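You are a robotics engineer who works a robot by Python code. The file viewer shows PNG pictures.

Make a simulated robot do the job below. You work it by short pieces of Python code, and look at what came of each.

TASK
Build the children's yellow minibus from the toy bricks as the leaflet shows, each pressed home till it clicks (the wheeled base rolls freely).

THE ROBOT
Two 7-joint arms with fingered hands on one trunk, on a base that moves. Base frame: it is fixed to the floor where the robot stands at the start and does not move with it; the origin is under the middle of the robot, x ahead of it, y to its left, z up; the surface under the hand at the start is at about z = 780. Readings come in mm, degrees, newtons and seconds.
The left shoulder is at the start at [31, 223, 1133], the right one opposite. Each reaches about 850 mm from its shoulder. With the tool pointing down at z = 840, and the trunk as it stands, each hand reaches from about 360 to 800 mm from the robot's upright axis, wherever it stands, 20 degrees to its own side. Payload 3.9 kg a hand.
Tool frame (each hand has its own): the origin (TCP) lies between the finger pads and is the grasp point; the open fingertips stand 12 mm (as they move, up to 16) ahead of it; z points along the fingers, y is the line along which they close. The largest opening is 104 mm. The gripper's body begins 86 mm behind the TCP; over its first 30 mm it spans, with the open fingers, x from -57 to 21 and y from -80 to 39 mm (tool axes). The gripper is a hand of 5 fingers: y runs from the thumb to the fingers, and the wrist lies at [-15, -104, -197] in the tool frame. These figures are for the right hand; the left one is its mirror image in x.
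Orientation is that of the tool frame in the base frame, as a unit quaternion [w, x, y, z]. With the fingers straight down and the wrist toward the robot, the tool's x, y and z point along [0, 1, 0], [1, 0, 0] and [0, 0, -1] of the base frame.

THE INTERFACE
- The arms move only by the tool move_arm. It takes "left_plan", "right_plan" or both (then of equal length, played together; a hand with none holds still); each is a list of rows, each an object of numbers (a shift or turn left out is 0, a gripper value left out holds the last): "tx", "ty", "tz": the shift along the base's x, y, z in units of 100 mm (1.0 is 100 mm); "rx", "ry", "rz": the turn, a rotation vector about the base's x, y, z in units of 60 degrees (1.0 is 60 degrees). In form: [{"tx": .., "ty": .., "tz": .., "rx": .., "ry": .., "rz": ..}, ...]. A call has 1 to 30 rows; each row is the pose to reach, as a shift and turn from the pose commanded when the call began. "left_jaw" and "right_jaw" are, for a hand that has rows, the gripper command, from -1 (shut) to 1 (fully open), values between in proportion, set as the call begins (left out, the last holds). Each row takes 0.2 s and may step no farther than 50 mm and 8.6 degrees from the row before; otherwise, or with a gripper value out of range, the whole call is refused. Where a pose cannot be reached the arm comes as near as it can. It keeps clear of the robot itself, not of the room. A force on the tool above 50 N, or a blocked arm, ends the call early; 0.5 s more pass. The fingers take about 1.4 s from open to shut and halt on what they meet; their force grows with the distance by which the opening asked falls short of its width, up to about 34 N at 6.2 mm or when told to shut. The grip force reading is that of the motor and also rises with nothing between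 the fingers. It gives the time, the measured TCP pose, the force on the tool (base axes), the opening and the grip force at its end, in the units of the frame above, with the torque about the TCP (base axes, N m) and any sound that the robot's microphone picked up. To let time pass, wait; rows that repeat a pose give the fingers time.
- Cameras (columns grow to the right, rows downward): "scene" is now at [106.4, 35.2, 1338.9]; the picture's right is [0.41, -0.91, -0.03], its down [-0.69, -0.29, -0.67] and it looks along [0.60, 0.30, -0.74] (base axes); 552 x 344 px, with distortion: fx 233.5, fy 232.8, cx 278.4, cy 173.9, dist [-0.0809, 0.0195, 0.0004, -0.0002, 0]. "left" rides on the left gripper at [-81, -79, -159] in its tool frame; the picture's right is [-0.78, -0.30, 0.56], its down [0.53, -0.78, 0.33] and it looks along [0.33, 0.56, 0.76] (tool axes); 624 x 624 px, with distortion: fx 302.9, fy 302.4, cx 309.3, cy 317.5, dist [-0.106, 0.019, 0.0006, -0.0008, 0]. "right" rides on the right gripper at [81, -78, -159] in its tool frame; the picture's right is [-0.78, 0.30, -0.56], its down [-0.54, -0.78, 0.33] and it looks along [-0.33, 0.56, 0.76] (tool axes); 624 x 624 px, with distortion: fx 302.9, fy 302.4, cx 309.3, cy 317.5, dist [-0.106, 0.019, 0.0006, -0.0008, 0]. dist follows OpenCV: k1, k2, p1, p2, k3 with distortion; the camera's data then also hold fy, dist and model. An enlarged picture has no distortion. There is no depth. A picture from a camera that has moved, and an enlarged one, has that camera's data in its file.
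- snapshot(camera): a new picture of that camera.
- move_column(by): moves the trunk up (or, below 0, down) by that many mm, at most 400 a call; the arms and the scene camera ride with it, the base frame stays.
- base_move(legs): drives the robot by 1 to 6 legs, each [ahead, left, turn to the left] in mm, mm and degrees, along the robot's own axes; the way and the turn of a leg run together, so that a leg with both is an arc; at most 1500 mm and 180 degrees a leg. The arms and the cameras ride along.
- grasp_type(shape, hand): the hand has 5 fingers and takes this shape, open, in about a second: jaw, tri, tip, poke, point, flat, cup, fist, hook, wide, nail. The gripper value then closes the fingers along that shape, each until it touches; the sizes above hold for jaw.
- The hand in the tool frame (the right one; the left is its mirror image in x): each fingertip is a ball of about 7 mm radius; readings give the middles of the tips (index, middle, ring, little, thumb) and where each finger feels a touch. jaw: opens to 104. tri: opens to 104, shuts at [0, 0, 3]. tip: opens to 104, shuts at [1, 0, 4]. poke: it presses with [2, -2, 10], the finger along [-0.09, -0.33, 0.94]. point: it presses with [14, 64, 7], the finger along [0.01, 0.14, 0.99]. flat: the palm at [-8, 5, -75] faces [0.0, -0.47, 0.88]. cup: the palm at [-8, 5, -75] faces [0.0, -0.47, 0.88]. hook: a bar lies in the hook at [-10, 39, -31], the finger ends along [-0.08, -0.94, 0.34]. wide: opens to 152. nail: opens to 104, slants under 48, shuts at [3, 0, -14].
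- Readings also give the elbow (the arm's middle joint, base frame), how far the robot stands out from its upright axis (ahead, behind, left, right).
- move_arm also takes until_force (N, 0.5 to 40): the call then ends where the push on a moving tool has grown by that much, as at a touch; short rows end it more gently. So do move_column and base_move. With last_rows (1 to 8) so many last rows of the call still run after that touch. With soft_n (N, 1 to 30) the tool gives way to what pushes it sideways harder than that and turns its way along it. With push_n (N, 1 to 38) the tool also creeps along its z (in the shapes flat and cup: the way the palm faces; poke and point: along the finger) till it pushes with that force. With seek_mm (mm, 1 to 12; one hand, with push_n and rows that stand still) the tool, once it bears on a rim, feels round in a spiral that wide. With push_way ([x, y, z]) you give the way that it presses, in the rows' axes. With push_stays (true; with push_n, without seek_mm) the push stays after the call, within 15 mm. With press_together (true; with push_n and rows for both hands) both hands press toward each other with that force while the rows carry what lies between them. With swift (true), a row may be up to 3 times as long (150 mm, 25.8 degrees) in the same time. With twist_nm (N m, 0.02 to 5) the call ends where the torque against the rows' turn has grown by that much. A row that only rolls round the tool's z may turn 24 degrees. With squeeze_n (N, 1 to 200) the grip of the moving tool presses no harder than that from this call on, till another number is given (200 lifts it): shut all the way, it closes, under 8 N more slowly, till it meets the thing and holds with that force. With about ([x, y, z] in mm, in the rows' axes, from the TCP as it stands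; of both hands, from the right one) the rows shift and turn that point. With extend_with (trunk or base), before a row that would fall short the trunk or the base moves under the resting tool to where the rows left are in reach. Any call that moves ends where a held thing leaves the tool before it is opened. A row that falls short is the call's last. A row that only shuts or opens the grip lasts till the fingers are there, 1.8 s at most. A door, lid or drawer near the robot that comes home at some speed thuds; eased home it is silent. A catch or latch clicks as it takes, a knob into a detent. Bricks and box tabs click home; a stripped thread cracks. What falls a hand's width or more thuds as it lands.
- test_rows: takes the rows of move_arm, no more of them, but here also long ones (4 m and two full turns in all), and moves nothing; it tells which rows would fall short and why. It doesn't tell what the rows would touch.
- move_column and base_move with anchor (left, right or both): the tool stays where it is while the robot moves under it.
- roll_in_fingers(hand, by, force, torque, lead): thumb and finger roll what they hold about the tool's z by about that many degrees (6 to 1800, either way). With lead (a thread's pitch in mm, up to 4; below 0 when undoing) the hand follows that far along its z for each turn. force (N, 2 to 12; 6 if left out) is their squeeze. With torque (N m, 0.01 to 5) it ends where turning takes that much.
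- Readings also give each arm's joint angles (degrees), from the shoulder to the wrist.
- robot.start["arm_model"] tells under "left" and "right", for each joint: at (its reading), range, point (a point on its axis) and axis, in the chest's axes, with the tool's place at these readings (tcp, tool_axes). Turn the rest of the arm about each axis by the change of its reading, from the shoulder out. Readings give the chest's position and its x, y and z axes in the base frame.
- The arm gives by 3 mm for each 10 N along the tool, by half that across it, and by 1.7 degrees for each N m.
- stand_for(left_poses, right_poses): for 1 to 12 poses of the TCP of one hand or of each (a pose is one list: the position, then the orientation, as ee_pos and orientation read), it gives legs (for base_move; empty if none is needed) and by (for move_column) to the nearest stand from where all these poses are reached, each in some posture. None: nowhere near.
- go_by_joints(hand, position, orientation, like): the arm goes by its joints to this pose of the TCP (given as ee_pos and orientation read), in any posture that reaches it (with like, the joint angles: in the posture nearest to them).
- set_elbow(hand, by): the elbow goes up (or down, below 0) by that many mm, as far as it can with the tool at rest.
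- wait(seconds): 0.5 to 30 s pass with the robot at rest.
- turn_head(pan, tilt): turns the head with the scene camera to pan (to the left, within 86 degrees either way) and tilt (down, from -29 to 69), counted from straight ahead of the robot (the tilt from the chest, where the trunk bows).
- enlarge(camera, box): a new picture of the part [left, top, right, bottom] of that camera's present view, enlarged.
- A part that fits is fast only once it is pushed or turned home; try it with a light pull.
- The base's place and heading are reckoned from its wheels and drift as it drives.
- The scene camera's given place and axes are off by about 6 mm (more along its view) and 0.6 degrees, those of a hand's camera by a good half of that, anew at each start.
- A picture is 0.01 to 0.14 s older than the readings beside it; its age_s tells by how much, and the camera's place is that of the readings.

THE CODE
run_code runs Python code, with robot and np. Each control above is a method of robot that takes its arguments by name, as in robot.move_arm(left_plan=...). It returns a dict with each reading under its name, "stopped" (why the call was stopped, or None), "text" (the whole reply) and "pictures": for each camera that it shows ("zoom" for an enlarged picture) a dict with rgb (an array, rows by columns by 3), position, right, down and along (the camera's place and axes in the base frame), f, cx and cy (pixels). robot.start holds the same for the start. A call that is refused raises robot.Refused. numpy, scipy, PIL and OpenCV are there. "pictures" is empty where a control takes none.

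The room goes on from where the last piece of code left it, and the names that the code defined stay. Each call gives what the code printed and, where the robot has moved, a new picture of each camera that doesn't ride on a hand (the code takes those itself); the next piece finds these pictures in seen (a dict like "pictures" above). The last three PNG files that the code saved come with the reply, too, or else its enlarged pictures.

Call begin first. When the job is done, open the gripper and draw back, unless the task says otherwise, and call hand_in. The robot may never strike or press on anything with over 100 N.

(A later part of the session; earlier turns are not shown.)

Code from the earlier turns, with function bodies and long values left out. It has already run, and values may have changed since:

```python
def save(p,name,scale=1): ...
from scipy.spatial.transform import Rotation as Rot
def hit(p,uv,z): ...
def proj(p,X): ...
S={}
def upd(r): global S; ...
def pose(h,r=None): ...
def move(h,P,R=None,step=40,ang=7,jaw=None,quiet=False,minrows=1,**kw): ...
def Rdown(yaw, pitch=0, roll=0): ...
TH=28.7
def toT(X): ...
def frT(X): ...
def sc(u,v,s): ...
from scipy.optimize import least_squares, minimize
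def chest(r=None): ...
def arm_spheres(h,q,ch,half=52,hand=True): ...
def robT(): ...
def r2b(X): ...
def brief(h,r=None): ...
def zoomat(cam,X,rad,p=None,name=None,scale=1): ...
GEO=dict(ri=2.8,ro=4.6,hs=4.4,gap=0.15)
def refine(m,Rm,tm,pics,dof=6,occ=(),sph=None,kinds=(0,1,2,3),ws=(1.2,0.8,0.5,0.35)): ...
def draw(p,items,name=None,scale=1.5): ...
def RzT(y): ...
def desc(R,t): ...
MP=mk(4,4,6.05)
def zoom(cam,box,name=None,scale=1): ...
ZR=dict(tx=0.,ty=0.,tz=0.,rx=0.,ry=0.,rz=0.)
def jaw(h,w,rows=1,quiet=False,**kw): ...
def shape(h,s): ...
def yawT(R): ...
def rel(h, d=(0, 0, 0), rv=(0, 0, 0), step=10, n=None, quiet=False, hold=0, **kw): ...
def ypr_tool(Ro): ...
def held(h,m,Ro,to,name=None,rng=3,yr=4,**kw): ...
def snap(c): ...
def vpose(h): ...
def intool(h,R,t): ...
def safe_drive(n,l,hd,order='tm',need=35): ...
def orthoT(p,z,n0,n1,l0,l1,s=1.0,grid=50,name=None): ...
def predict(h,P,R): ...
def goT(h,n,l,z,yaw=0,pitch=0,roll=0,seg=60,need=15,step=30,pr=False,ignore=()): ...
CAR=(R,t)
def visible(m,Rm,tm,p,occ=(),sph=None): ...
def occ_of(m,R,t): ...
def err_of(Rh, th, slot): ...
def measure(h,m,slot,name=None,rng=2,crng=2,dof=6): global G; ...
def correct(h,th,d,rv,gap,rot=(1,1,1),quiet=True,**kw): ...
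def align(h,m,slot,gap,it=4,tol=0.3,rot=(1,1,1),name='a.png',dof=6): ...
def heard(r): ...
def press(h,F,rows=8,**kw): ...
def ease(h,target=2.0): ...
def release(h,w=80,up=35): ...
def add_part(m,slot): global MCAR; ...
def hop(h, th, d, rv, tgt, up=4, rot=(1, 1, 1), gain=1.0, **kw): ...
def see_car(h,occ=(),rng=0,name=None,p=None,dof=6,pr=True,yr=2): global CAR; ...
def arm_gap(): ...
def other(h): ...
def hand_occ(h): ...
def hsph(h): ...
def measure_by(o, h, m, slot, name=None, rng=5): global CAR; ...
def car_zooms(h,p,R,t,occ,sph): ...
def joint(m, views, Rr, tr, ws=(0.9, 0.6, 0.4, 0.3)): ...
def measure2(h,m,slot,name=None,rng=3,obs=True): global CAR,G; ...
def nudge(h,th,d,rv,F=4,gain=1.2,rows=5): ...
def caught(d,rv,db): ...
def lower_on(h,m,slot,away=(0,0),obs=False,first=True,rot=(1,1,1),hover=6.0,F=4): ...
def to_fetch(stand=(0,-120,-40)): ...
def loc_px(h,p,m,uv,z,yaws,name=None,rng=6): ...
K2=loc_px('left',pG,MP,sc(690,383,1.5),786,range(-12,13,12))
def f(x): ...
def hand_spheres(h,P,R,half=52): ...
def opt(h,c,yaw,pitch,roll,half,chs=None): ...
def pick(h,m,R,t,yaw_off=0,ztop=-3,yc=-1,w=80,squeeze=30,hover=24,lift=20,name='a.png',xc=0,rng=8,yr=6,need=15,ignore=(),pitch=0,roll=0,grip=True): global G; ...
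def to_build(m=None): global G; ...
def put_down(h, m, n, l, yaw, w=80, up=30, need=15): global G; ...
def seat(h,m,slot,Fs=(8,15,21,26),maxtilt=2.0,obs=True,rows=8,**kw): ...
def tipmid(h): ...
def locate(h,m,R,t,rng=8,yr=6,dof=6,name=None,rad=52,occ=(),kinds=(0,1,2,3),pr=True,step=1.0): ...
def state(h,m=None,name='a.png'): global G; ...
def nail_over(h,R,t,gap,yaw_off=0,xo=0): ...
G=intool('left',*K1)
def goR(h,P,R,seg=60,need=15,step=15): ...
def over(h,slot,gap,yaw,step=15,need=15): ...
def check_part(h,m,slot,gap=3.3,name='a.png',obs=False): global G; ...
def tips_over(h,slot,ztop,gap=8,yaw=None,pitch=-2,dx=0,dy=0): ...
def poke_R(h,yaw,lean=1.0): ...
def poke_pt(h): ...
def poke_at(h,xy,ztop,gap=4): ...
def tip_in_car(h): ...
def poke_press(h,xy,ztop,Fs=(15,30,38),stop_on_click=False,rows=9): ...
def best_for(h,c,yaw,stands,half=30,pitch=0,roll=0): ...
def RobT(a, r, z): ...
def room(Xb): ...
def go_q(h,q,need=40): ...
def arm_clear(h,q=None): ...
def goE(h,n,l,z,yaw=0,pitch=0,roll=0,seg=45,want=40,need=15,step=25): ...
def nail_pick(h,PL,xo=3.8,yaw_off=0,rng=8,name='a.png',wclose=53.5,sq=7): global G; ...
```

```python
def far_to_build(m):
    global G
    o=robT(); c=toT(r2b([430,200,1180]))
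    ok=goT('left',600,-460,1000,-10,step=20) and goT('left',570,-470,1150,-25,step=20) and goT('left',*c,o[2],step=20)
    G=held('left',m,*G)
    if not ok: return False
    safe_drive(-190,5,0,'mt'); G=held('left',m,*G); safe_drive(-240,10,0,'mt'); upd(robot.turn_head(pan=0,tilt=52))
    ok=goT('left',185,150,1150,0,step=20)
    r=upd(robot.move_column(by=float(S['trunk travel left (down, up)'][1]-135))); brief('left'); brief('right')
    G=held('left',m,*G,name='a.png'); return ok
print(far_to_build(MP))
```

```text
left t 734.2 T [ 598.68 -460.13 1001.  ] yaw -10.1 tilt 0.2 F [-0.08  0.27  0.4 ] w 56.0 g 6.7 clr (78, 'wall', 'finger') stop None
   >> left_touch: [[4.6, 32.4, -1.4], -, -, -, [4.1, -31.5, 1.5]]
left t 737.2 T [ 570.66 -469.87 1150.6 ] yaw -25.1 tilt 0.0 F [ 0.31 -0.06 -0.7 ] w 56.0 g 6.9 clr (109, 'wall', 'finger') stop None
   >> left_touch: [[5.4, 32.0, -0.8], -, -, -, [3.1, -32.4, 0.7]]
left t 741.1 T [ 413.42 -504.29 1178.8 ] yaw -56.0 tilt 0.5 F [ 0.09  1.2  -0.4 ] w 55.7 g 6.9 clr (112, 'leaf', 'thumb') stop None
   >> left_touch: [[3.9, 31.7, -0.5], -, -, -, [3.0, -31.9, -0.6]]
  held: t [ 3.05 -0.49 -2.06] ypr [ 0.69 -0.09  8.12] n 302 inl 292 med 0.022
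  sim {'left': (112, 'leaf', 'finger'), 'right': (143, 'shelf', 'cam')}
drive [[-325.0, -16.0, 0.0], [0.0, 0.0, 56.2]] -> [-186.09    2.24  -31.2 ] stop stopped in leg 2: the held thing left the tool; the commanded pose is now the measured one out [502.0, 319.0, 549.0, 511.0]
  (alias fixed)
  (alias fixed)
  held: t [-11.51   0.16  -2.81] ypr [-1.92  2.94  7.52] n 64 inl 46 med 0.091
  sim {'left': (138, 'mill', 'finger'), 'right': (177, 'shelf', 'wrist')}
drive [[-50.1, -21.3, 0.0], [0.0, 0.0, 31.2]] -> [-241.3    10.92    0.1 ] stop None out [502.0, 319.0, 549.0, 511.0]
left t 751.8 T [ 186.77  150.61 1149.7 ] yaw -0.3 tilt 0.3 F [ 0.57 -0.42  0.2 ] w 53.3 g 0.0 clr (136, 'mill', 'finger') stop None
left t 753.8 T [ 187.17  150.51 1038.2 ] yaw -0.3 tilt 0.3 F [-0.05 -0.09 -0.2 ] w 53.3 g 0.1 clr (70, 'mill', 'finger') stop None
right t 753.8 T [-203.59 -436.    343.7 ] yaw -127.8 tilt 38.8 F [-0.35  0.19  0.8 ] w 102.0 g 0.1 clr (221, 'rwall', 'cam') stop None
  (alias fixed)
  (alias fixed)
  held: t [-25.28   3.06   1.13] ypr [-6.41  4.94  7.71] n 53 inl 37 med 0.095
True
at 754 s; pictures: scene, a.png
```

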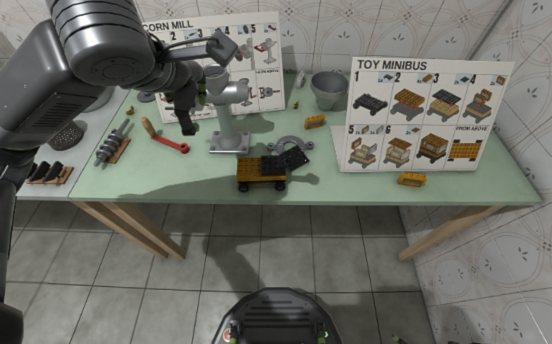

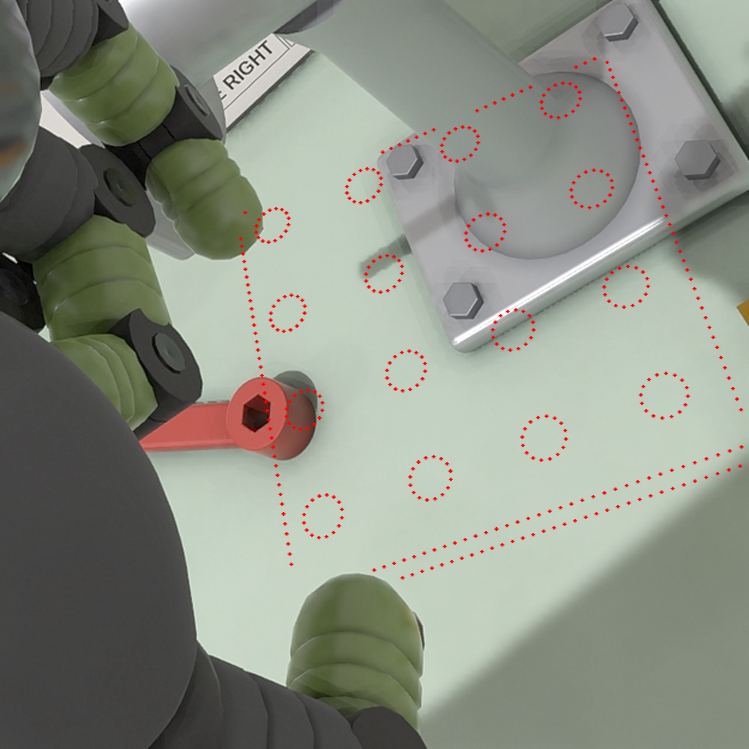

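```python
shape('left','tri'); jaw('left',80,quiet=True,squeeze_n=200)
zoom('scene',[215,110,345,205],'b.png',2)
goT('left',190,90,930,0)
p=snap('left'); zoomat('left',frT([260,-15,800]),95,p,'a.png',1.6)
orthoT(p,786,150,480,-200,150,2.5,50,'c.png');
```

```text
left t 758.5 T [189.33  88.44 929.8 ] yaw 0.1 tilt 0.2 F [ 1.    0.37 -0.6 ] w 81.1 g 0.1 clr (67, 'mill', 'finger') stop None
at 758 s; pictures: scene, b.png, a.png, c.png
```

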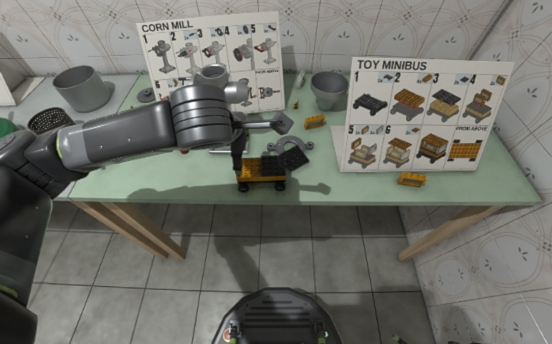

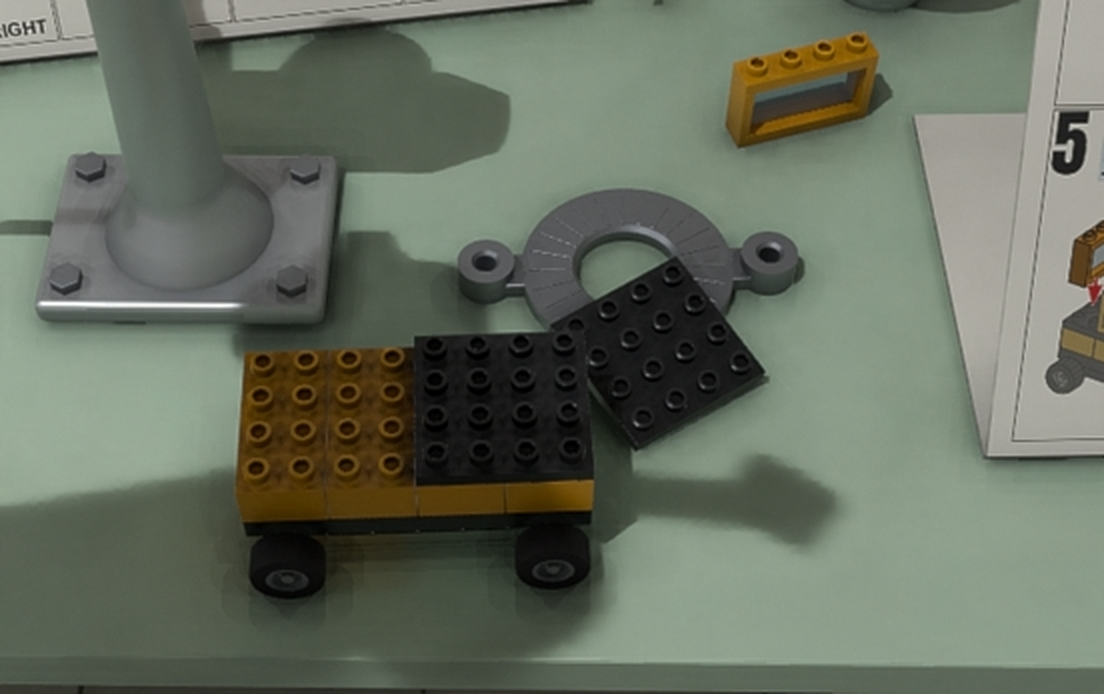

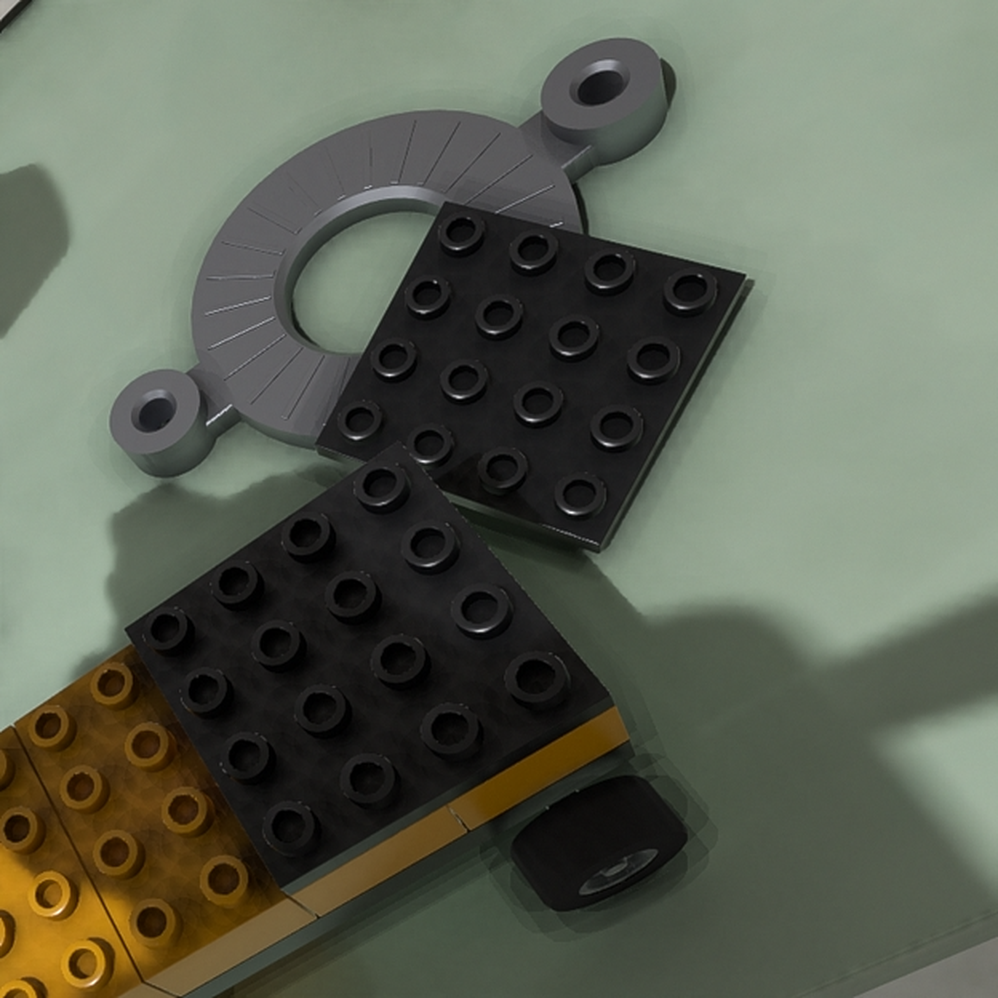

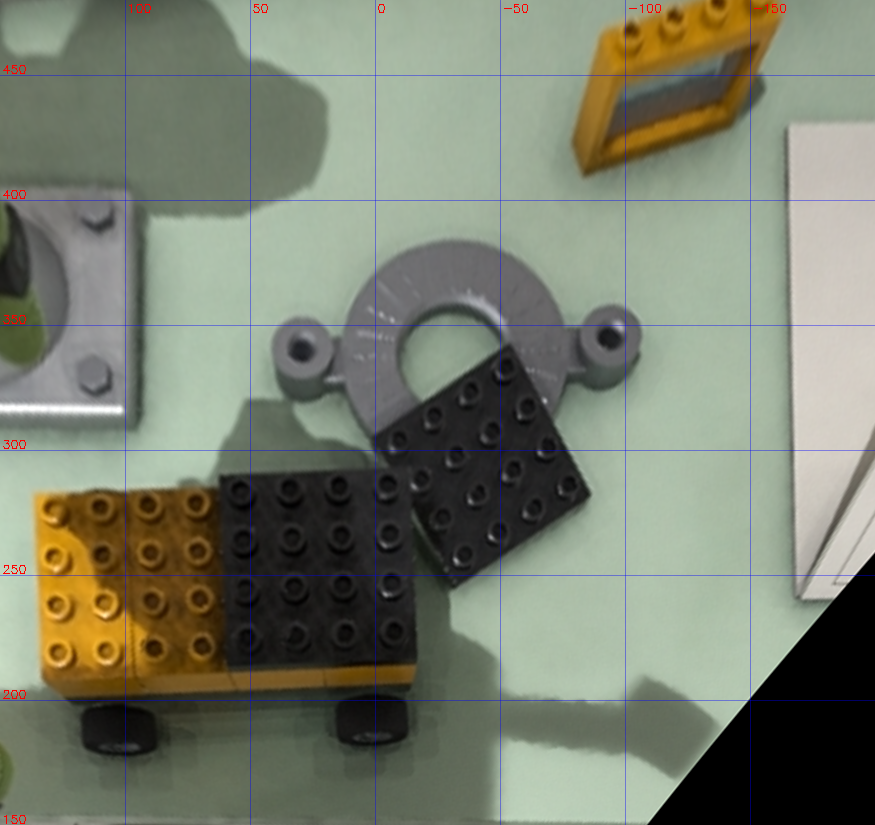

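```python
p=snap('left'); save(p,'a.png',1.5); ps=snap('scene'); save(ps,'b.png',2)
```

```text
at 758 s; pictures: a.png, b.png
```

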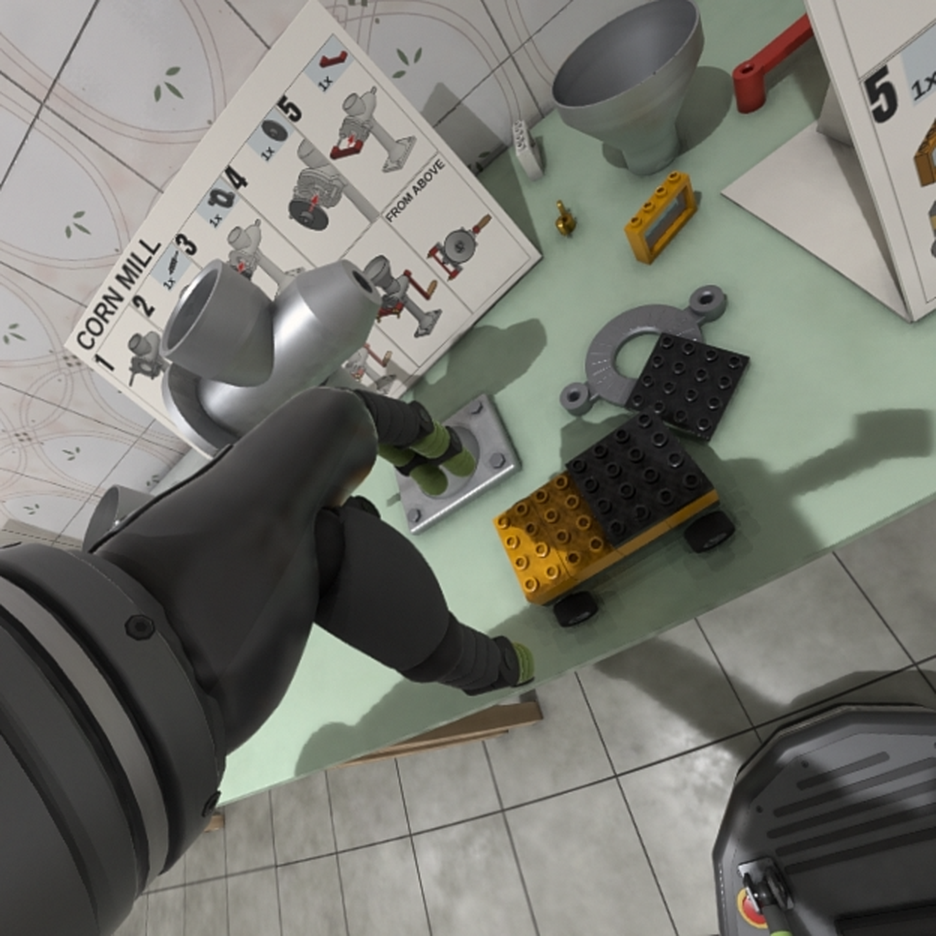

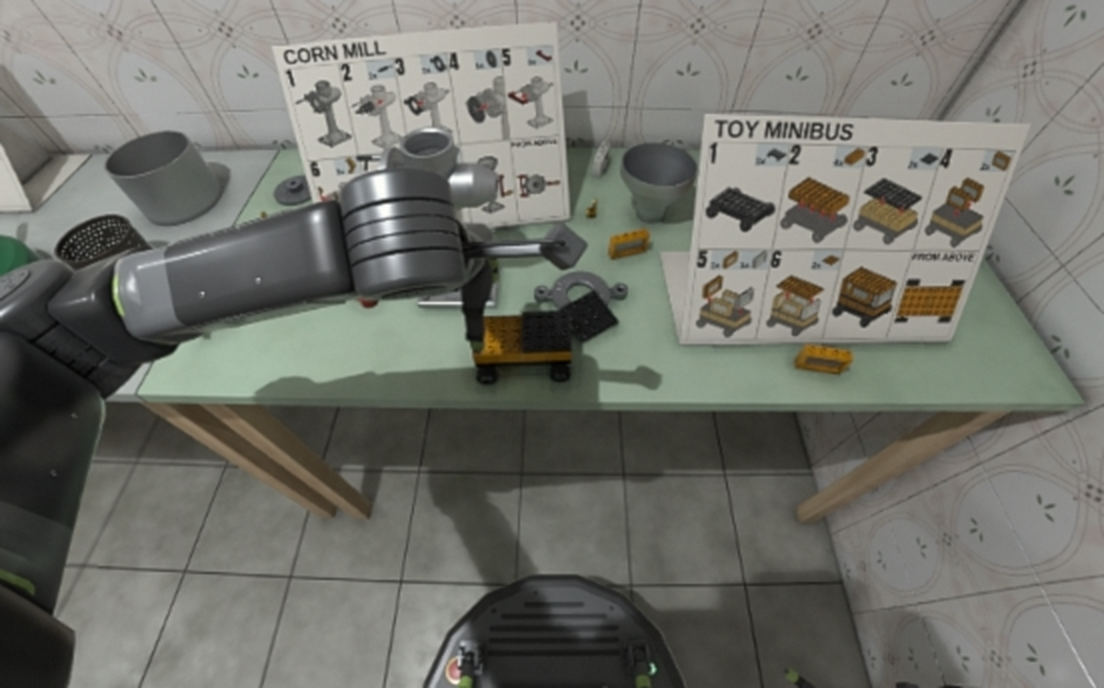

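```python
z=zoomat('left',frT([300,-40,790]),75,p,'a.png',1.5)
R,t,i=see_car('left',rng=5,name='b.png',p=p)
```

```text
  car T [226.64  51.87 812.62] ypr [-87.68  -0.13   0.17] n 1721 inl 1379 med 0.067
at 758 s; pictures: a.png, b.png
```

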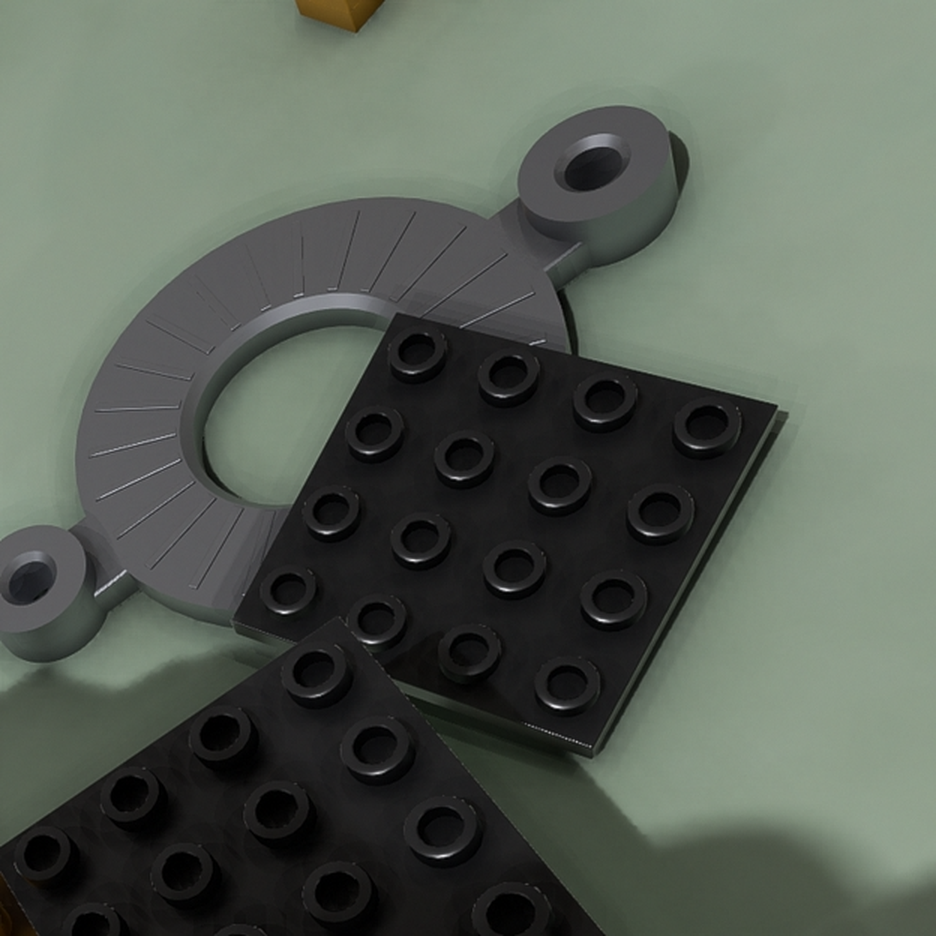

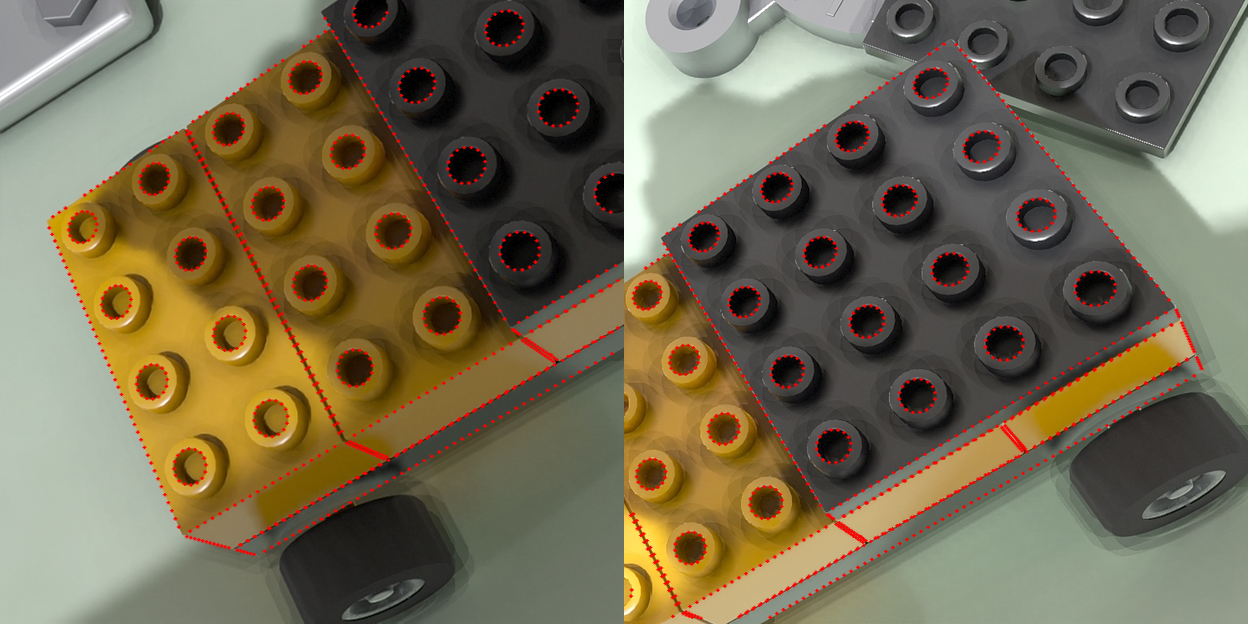

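```python
uvs=[(418,352),(510,373),(606,398),(708,425),(374,430),(465,455),(560,481),(660,510),(331,509),(420,537),(515,566),(614,597),(287,591),(377,621),(469,653),(567,685)]
# rows: going right in the picture = toward -n ; next row = toward +l
pts=[(24-16*j,-24+16*i,4.3) for i in range(4) for j in range(4)]
def pnp6(p,pts,uv,R0,t0,scale):
    uv=np.array([sc(u,v,scale) for u,v in uv]); pts=np.array(pts,float)
    s=least_squares(lambda x:(proj(p,pts@(Rot.from_rotvec(x[3:]).as_matrix()@R0).T+t0+x[:3])-uv).ravel(),np.zeros(6))
    return Rot.from_rotvec(s.x[3:]).as_matrix()@R0,t0+s.x[:3],np.abs(s.fun).mean()
R,t,e=pnp6(z,pts,uvs,RzT(30),frT([290,-42,792]),1.5); print(desc(R,t),e)
occ=[(CAR[0],CAR[1],[-64,-32,-10],[64,32,30])]
R,t,i=refine(MP,R,t,[z],occ=occ); print(desc(R,t),i['inl'],i['n']); draw(z,[(MP,R,t,occ)],'a.png',1.5)
K2=(R,t)
for c in [(32,32),(32,-32),(-32,-32),(-32,32)]: print(c,toT(t+R@[*c,0]),toT(t+R@[*c,-6.4]))
for c in [(64,32),(64,-32)]: print('car',c,toT(CAR[1]+CAR[0]@[*c,0]))
print(GEO)
```

```text
T [287.04 -41.83 794.37] ypr [33.35 -9.75 -2.81] 0.45938175937890247
T [287.78 -41.95 793.88] ypr [33.45 -9.9  -2.94] 364 446
(32, 32) [296.7    2.25 797.77] [297.8    2.58 791.47]
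(32, -32) [331.46 -51.39 801.  ] [332.56 -51.06 794.7 ]
(-32, -32) [278.86 -86.15 790.  ] [279.96 -85.82 783.7 ]
(-32, 32) [244.1  -32.51 786.77] [245.19 -32.18 780.47]
car (64, 32) [261.21 -10.78 812.86]
car (64, -32) [197.26 -13.37 812.67]
{'ri': 2.9, 'ro': 4.7, 'hs': 4.28, 'gap': 0.3}
at 758 s; pictures: a.png
```

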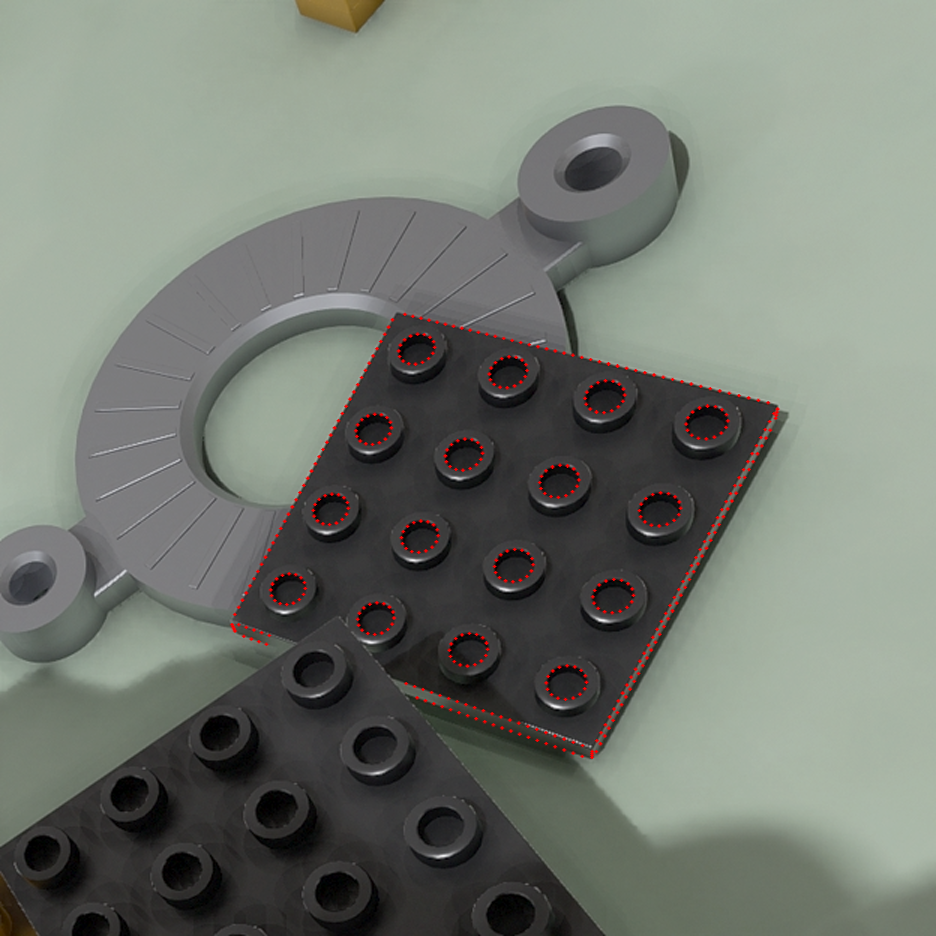

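```python
h='left'
R,t=CAR; yw=yawT(R)+90; c=toT(t+R@[-6,0,0]); print(c,yw)
ok=goT(h,c[0]+1,c[1],872,yw,step=20)
R,t,i=see_car(h,rng=4)
P,Rn=vpose(h); Rt=Rdown(yawT(R)+90+TH); tgt=t+R@[-6,0,10]-Rt@[0,-1,3.5]
d=toT(tgt-P); print(d)
rel(h,(d[0],d[1],0),quiet=True)
r=rel(h,(0,0,d[2]),step=8,until_force=3)
p=snap(h); save(p,'a.png',1.5)
print(intool(h,*CAR)[1], S['left_fingertips'])
```

```text
[226.4   57.87 812.6 ] 2.322763726791237
left t 760.3 T [227.38  56.32 872.2 ] yaw 2.5 tilt 0.5 F [ 0.13 -0.18 -1.1 ] w 81.1 g 0.0 clr (64, 'mill', 'finger') stop None
  car T [226.8   53.45 812.15] ypr [-87.64   0.07   0.12] n 1451 inl 1242 med 0.059
[ -0.94   2.58 -45.57]
left t 763.0 T [225.53  58.14 825.5 ] yaw 2.5 tilt 0.5 F [0.94 0.05 0.1 ] w 81.1 g 0.1 clr (73, 'mill', 'hand') stop None
[-4.33 -0.72 12.45] [[-8.9, 46.9, 3.7], [8.7, 46.8, 4.1], [25.3, -7.6, -54.8], [35.8, -7.9, -62.3], [0.9, -48.0, 3.3]]
at 763 s; pictures: scene, a.png
```

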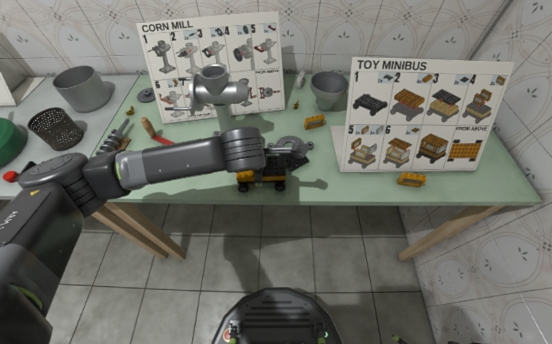

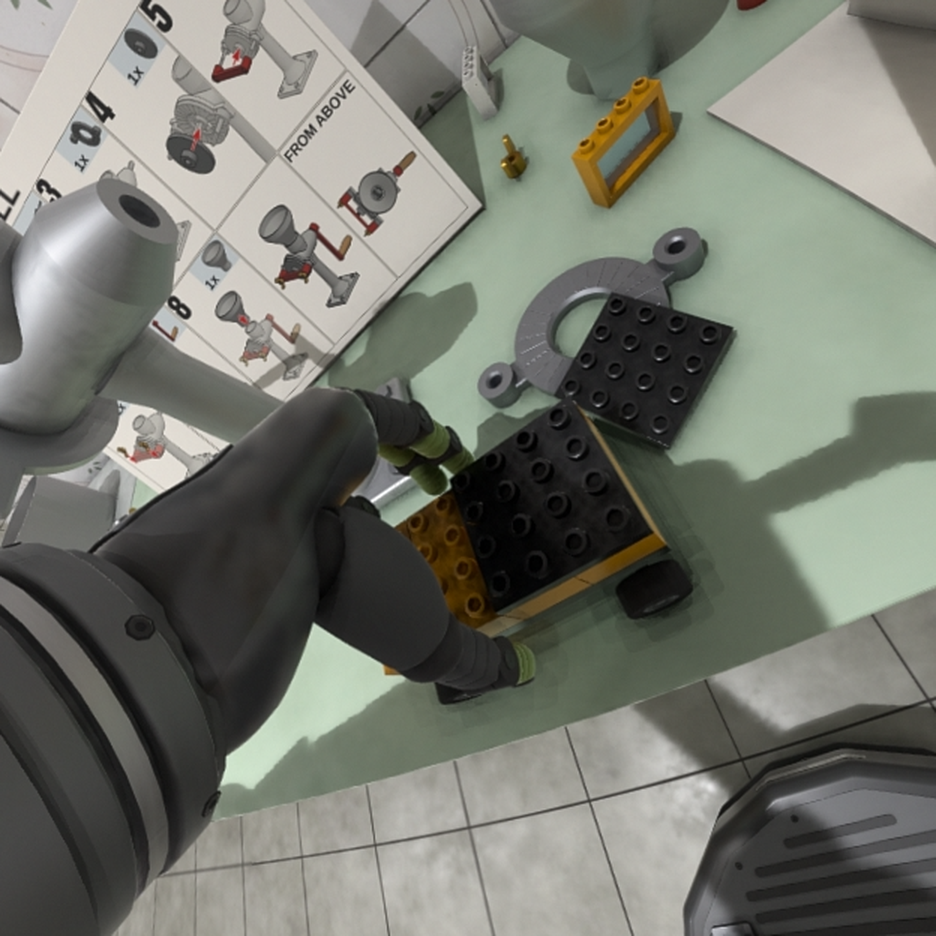

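```python
jaw(h,0,squeeze_n=10,rows=2)
R,t,i=see_car(h,rng=3)
d=toT(-R[:,0]*55); d[2]=0
r=rel(h,d,step=6,until_force=6,hold=2)
CAR=(R,t+frT(d))
jaw(h,81); rel(h,(0,0,55),step=12)
R,t,i=see_car(h,rng=4,name='b.png')
R2,t2,i,z=locate(h,MP,*K2,rng=3,name='a.png'); K2=(R2,t2)
```

```text
left t 764.9 T [225.52  57.92 825.4 ] yaw 2.5 tilt 0.5 F [ 1.08 -0.94 -0.1 ] w 58.9 g 9.9 clr (73, 'mill', 'hand') stop None
   >> left_mean force: [0.25, -0.04, -0.05] | left_touch: [[-8.5, 31.5, 3.3], [8.0, 30.0, 3.7], -, -, [-0.5, -32.4, 3.4]] | right_mean force: [-0.22, 0.05, -0.05]
  car T [225.81  50.86 811.02] ypr [-86.83  -0.01   0.17] n 1234 inl 1028 med 0.06
left t 767.7 T [222.1  112.69 825.7 ] yaw 2.3 tilt 0.6 F [-1.17 -0.27 -0.2 ] w 58.9 g 10.5 clr (51, 'mill', 'finger') stop None
   >> left_mean force: [-0.59, 0.1, 0.17] | left_touch: [[-8.7, 30.1, 3.9], [9.0, 29.8, 3.9], -, -, [-0.5, -34.2, 3.2]] | right_mean force: [-0.09, -0.17, -0.11]
left t 769.3 T [222.69 112.93 825.6 ] yaw 2.5 tilt 0.5 F [ 0.6  -0.78 -0.1 ] w 81.6 g 0.1 clr (42, 'mill', 'finger') stop None
   >> left_mean force: [-0.01, -0.24, 0.15] | right_mean force: [-0.03, 0.0, 0.18]
left t 770.7 T [222.95 113.82 879.9 ] yaw 2.5 tilt 0.5 F [ 0.22 -0.01 -0.1 ] w 81.6 g 0.1 clr (41, 'mill', 'finger') stop None
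  car T [220.46 107.91 811.37] ypr [-86.96  -0.01   0.06] n 1494 inl 1254 med 0.062
  loc T [286.64 -40.53 792.06] ypr [33.48 -9.99 -3.11] s 2.61 n 409 inl 363 med 0.05
at 771 s; pictures: scene, b.png, a.png
```

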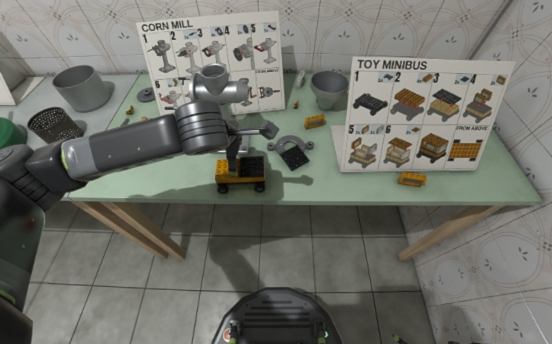

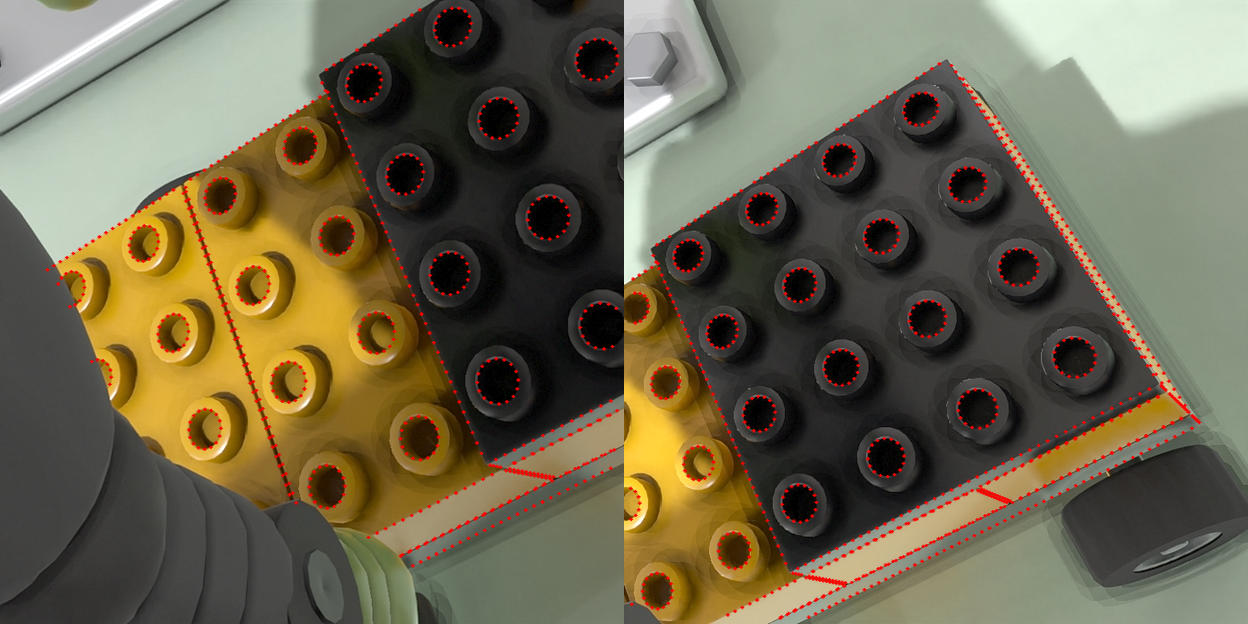

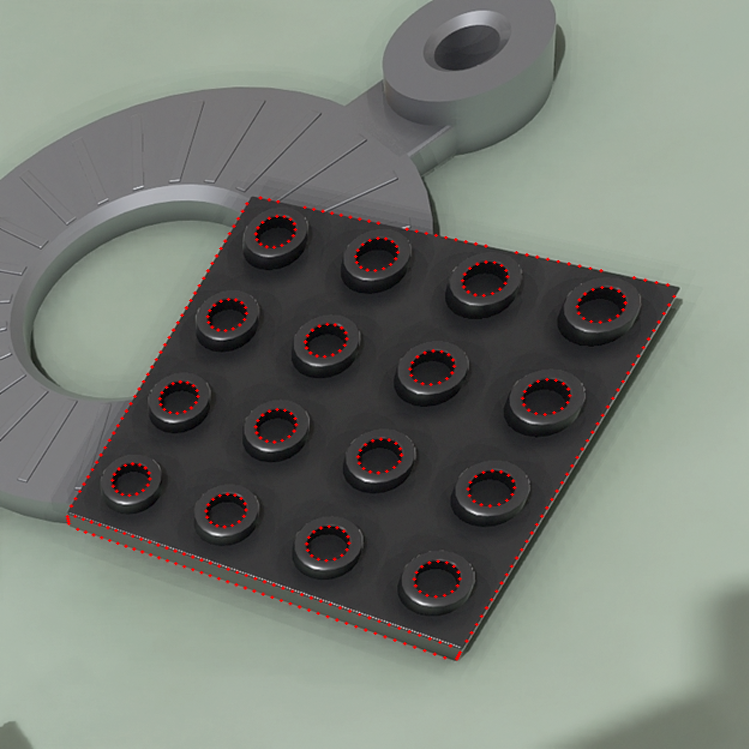

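```python
pts=[(0,166),(100,112),(240,87),(340,101),(400,137),(432,205)]
X=np.array([toT(hit(z,sc(u,v,1.2),790.)) for u,v in pts]); print(X)
s=least_squares(lambda x:np.hypot(X[:,0]-x[0],X[:,1]-x[1])-x[2],[339,-30,42]); print(s.x,s.fun)
R,t=K2; t=t.copy(); t[2]=793.5
Rt=np.c_[R[:,0],-R[:,1],-R[:,2]]   # tool x along plate +x, y along -y
print(np.linalg.det(Rt), toT(Rt[:,1]), Rt[:,0]@Rdown(-56.5+TH)[:,0])
for xo in (0,-4,-7):
    for nm,tp in (('idx',[-8.7,39,0]),('mid',[8.7,39,0]),('thumb',[0.9,-39,0])):
        c=toT(t+R@[xo,0,-3.2]+Rt@tp); print(xo,nm,c,'ring gap %.1f'%(np.hypot(*(c[:2]-s.x[:2]))-s.x[2]))
P=t+R@[-5,0,-3.2]-Rt@[0,-1,3.5]
print(predict(h,P+[0,0,60],Rt)); 
print(predict(h,P,Rt))
```

```text
[[379.45 -25.58 790.  ]
 [375.65 -44.92 790.  ]
 [360.18 -64.06 790.  ]
 [343.93 -72.85 790.  ]
 [329.78 -74.67 790.  ]
 [313.99 -70.32 790.  ]]
[331.71 -26.54  47.63] [ 0.13  0.   -0.53  0.26  0.54 -0.4 ]
0.9999999999999997 [ 0.54 -0.84  0.05] 0.9848451744666155
0 idx [301.23 -77.77 790.93] ring gap 12.0
0 mid [315.53 -68.32 793.95] ring gap -2.8
0 thumb [266.76  -7.19 788.43] ring gap 20.1
-4 idx [297.95 -79.95 790.23] ring gap 15.6
-4 mid [312.24 -70.49 793.25] ring gap 0.4
-4 thumb [263.48  -9.37 787.73] ring gap 22.7
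-7 idx [295.48 -81.58 789.71] ring gap 18.3
-7 mid [309.78 -72.12 792.73] ring gap 3.0
-7 thumb [261.01 -11.   787.21] ring gap 24.8
([(47, 'leaf', 'finger'), (82, 'mill', 'wrist'), (119, 'rib', 'finger'), (147, 'funnel', 'finger'), (206, 'corn', 'finger'), (229, 'redbar', 'finger'), (294, 'crank', 'elbow'), (406, 'wall', 'finger'), (555, 'leg', 'finger'), (632, 'rwall', 'finger'), (741, 'shelf', 'upper'), (924, 'edge', 'upper')], np.float64(0.00513299025308608), array([ 75.54,  18.89, -82.78,  90.85,  52.48, -54.88,  16.66]))
([(56, 'leaf', 'finger'), (69, 'mill', 'wrist'), (133, 'rib', 'finger'), (150, 'funnel', 'finger'), (187, 'corn', 'finger'), (217, 'redbar', 'finger'), (292, 'crank', 'elbow'), (406, 'wall', 'finger'), (546, 'leg', 'finger'), (632, 'rwall', 'finger'), (741, 'shelf', 'upper'), (924, 'edge', 'upper')], np.float64(0.005644363940858807), array([ 72.48,  17.98, -88.68,  86.48,  48.4 , -47.19,  18.69]))
at 771 s; pictures: none, as the robot has not moved
```

```python
def gR(R):
    y=-R[:,1].copy(); y[2]=0; y/=np.linalg.norm(y); x=R[:,0]-y*(R[:,0]@y); x/=np.linalg.norm(x); return np.c_[x,y,np.cross(x,y)]
def gP(R,t,Rt,xo=-10.5): 
    c=t+R@[xo,0,0]; return c+Rt[:,2]*1.8-Rt@[0,-1,3.5]
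R,t=K2; Rt=gR(R); P=gP(R,t,Rt)
ok=goT(h,235,20,890,-20,step=20) and goR(h,P+[0,0,70],Rt,step=20) and goR(h,P+[0,0,22],Rt,step=12)
jaw(h,76,quiet=True)
R,t,i,z=locate(h,MP,*K2,rng=4,yr=2,name='a.png'); K2=(R,t)
Pn,Rn=vpose(h); Rt=gR(R); P=gP(R,t,Rt); d=toT(P-Pn); rv=toT(Rot.from_matrix(Rt@Rn.T).as_rotvec(degrees=True)); print(d,rv)
save(snap(h),'b.png',1.5)
```

```text
left t 773.0 T [234.38  20.8  891.3 ] yaw -20.4 tilt 0.5 F [-0.37  1.    0.9 ] w 81.6 g 0.0 clr (63, 'mill', 'finger') stop None
left t 776.6 T [279.92 -45.74 860.8 ] yaw -57.4 tilt 10.1 F [-0.41  1.13 -0.3 ] w 81.6 g 0.1 clr (43, 'leaf', 'finger') stop None
left t 777.9 T [275.78 -47.47 815.1 ] yaw -57.0 tilt 10.1 F [-1.54 -0.52 -0.7 ] w 81.6 g 0.0 clr (45, 'leaf', 'finger') stop None
  loc T [288.11 -41.95 793.14] ypr [ 33.41 -10.11  -2.84] s 3.11 n 389 inl 359 med 0.042
[  2.55   0.91 -22.9 ] [ 0.06  0.13 -0.13]
at 779 s; pictures: scene, a.png, b.png
```

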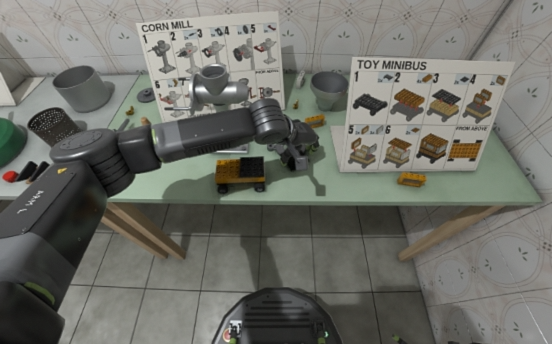

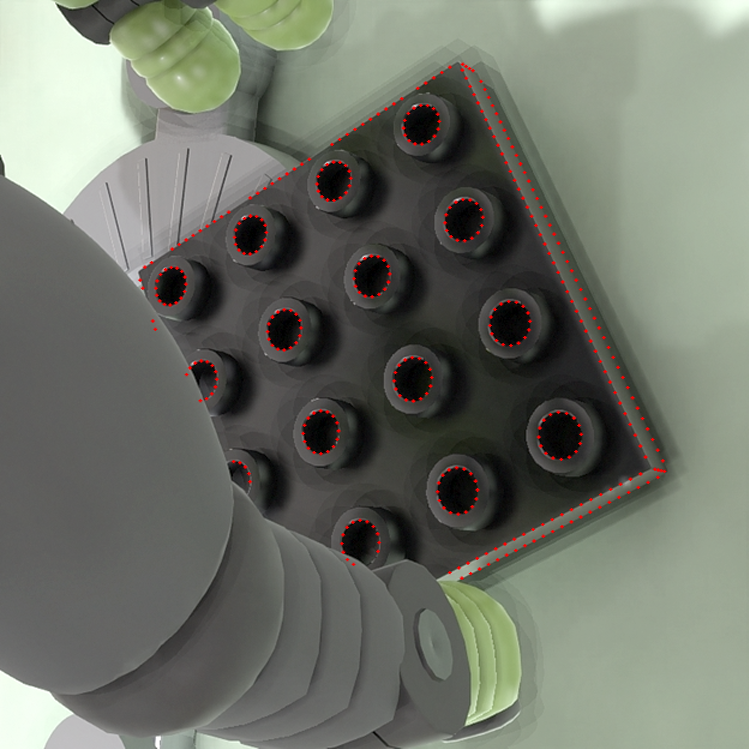

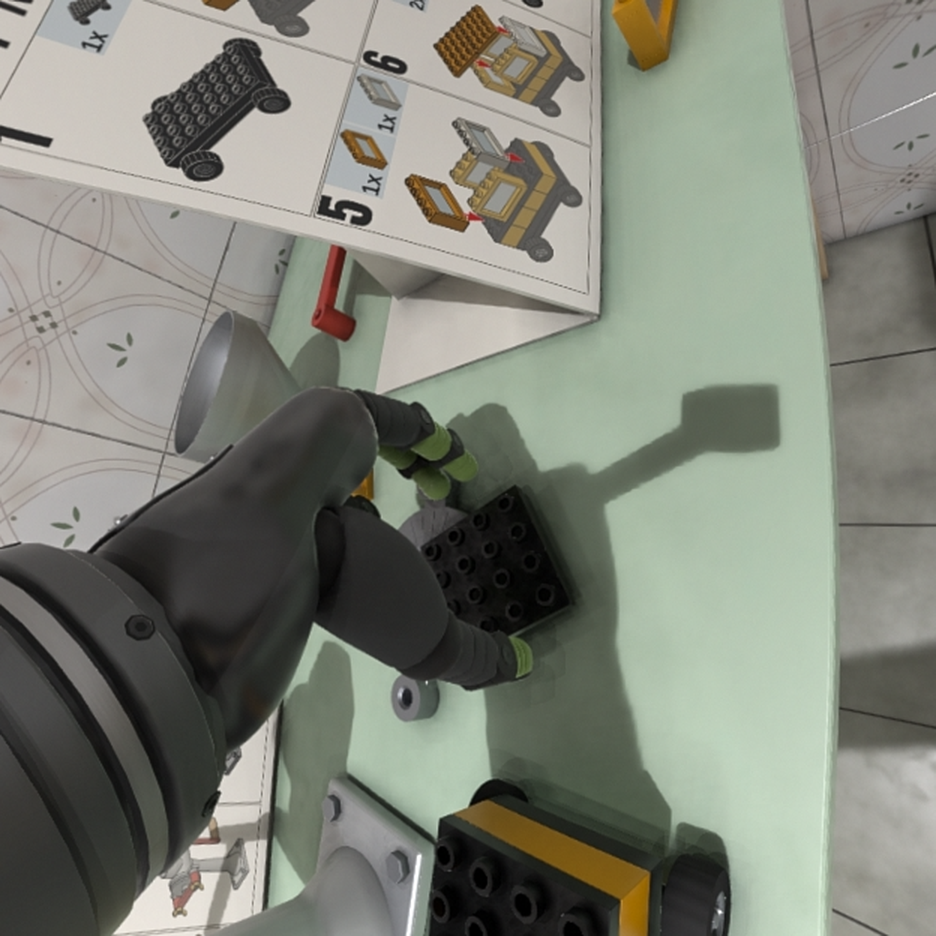

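```python
rel(h,(d[0],d[1],-12),step=6,quiet=True,until_force=3)
R,t,i,z=locate(h,MP,*K2,rng=2,yr=2,name='a.png'); K2=(R,t)
Pn,Rn=vpose(h); P=gP(R,t,Rt); d=toT(P-Pn); print(d)
r=rel(h,(d[0],d[1],d[2]-1.0),step=1.5,until_force=2)
G=intool(h,*K2); state(h,MP,'a.png')
```

```text
loc T [288.37 -40.9  792.59] ypr [ 33.52 -10.21  -2.98] s 2.80 n 357 inl 317 med 0.041
[ -0.07  -0.88 -10.05]
left t 782.5 T [276.96 -48.45 793.  ] yaw -57.0 tilt 10.2 F [0.19 0.35 0.9 ] w 78.8 g 0.0 clr (49, 'leaf', 'finger') stop stopped in row 8 (left hand): the force on the tool changed by as much as was asked; the commanded pose now lies on the row's line, as far along as the tool got
   >> left_touch: [[-12.1, 48.9, 10.6], -, -, -, -]
  w 78.8 g 0.0 Fz 0.9 tips [-9.2, 44.4, 4.2] [0.1, -46.1, 4.5] touch ([-12.1, 48.9, 10.6], None) stopped in row 8 (left hand): the force on the tool changed by as much
  held: t [11.52 -0.38  2.19] ypr [90.31 -0.02 -2.55] n 316 inl 282 med 0.039
   top z 793.2
at 782 s; pictures: scene, a.png
```

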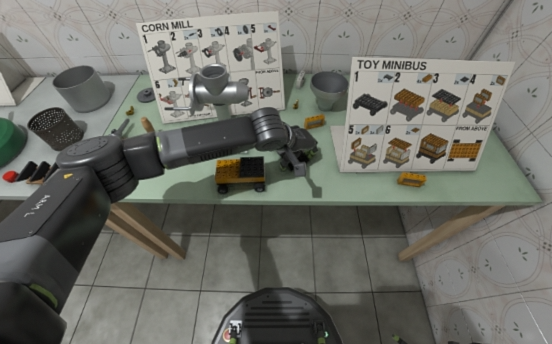

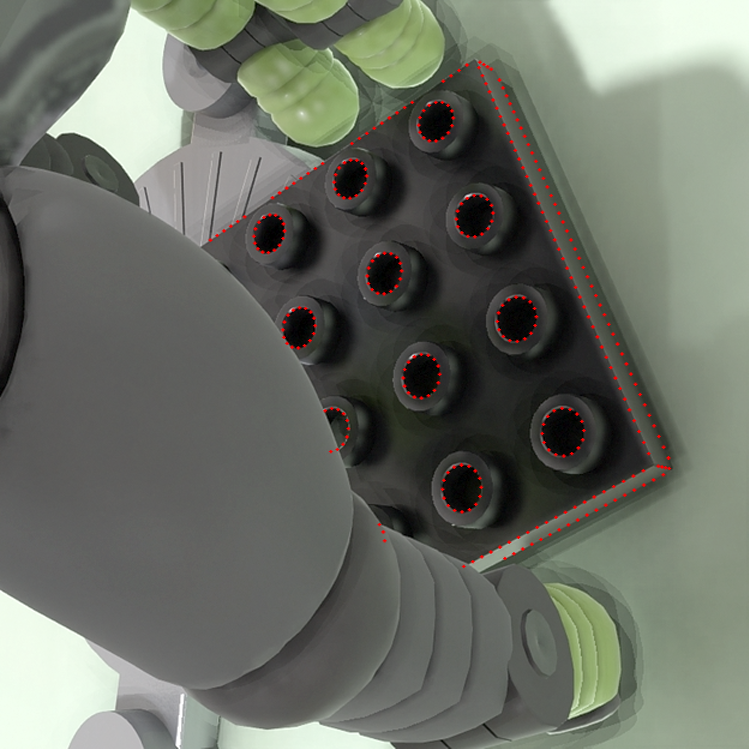

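```python
Pn,Rn=vpose(h); w=-Rn[:,0]*1.0
print('thumb dz',np.cross(np.radians(w),Rn@[0,-46,4])[2])
rel(h,(0,0,-0.7),toT(w),n=2,hold=2,until_force=3); state(h,MP)
jaw(h,0,squeeze_n=12,rows=2); state(h,MP)
rel(h,(0,0,4),step=2,quiet=True,hold=1); state(h,MP)
```

```text
thumb dz -0.789970215310849
left t 783.5 T [279.36 -49.89 792.3 ] yaw -57.0 tilt 9.9 F [-0.45  0.02 -0.4 ] w 79.0 g 0.1 clr (50, 'leaf', 'finger') stop None
   >> left_mean force: [0.35, -0.19, 0.11] | right_mean force: [-0.39, 0.65, 0.4]
  w 79.0 g 0.1 Fz 0.11 tips [-9.2, 44.4, 4.2] [0.1, -46.1, 4.5] touch None None
  held: t [10.84 -1.07  1.48] ypr [90.24 -0.39 -1.98] n 313 inl 277 med 0.036
   top z 792.4
left t 785.2 T [279.16 -48.18 792.3 ] yaw -57.0 tilt 9.8 F [ 0.12 -0.41  2.  ] w 61.0 g 12.1 clr (54, 'leaf', 'finger') stop None
   >> left_mean force: [0.32, -0.24, 0.95] | left_touch: [[-10.1, 29.0, 7.5], [8.9, 26.5, 3.3], -, -, [0.1, -36.6, 3.4]] | right_mean force: [-0.01, 0.02, -0.12]
  w 61.0 g 12.1 Fz 0.95 tips [-9.1, 32.1, 4.0] [0.1, -41.9, 3.3] touch ([-10.1, 29.0, 7.5], [0.1, -36.6, 3.4]) None
  held: t [10.46 -5.77  1.8 ] ypr [90.58  1.24 -2.24] n 283 inl 265 med 0.033
   top z 792.5
  w 58.2 g 11.7 Fz -0.5 tips [-8.5, 31.4, 3.9] [0.5, -42.9, 2.7] touch ([-8.9, 25.2, 4.4], [0.4, -37.4, 2.7]) None
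  held: t [10.66 -6.64  1.89] ypr [90.06  2.67 -1.58] n 284 inl 275 med 0.037
   top z 796.8
at 786 s; pictures: scene, a.png
```

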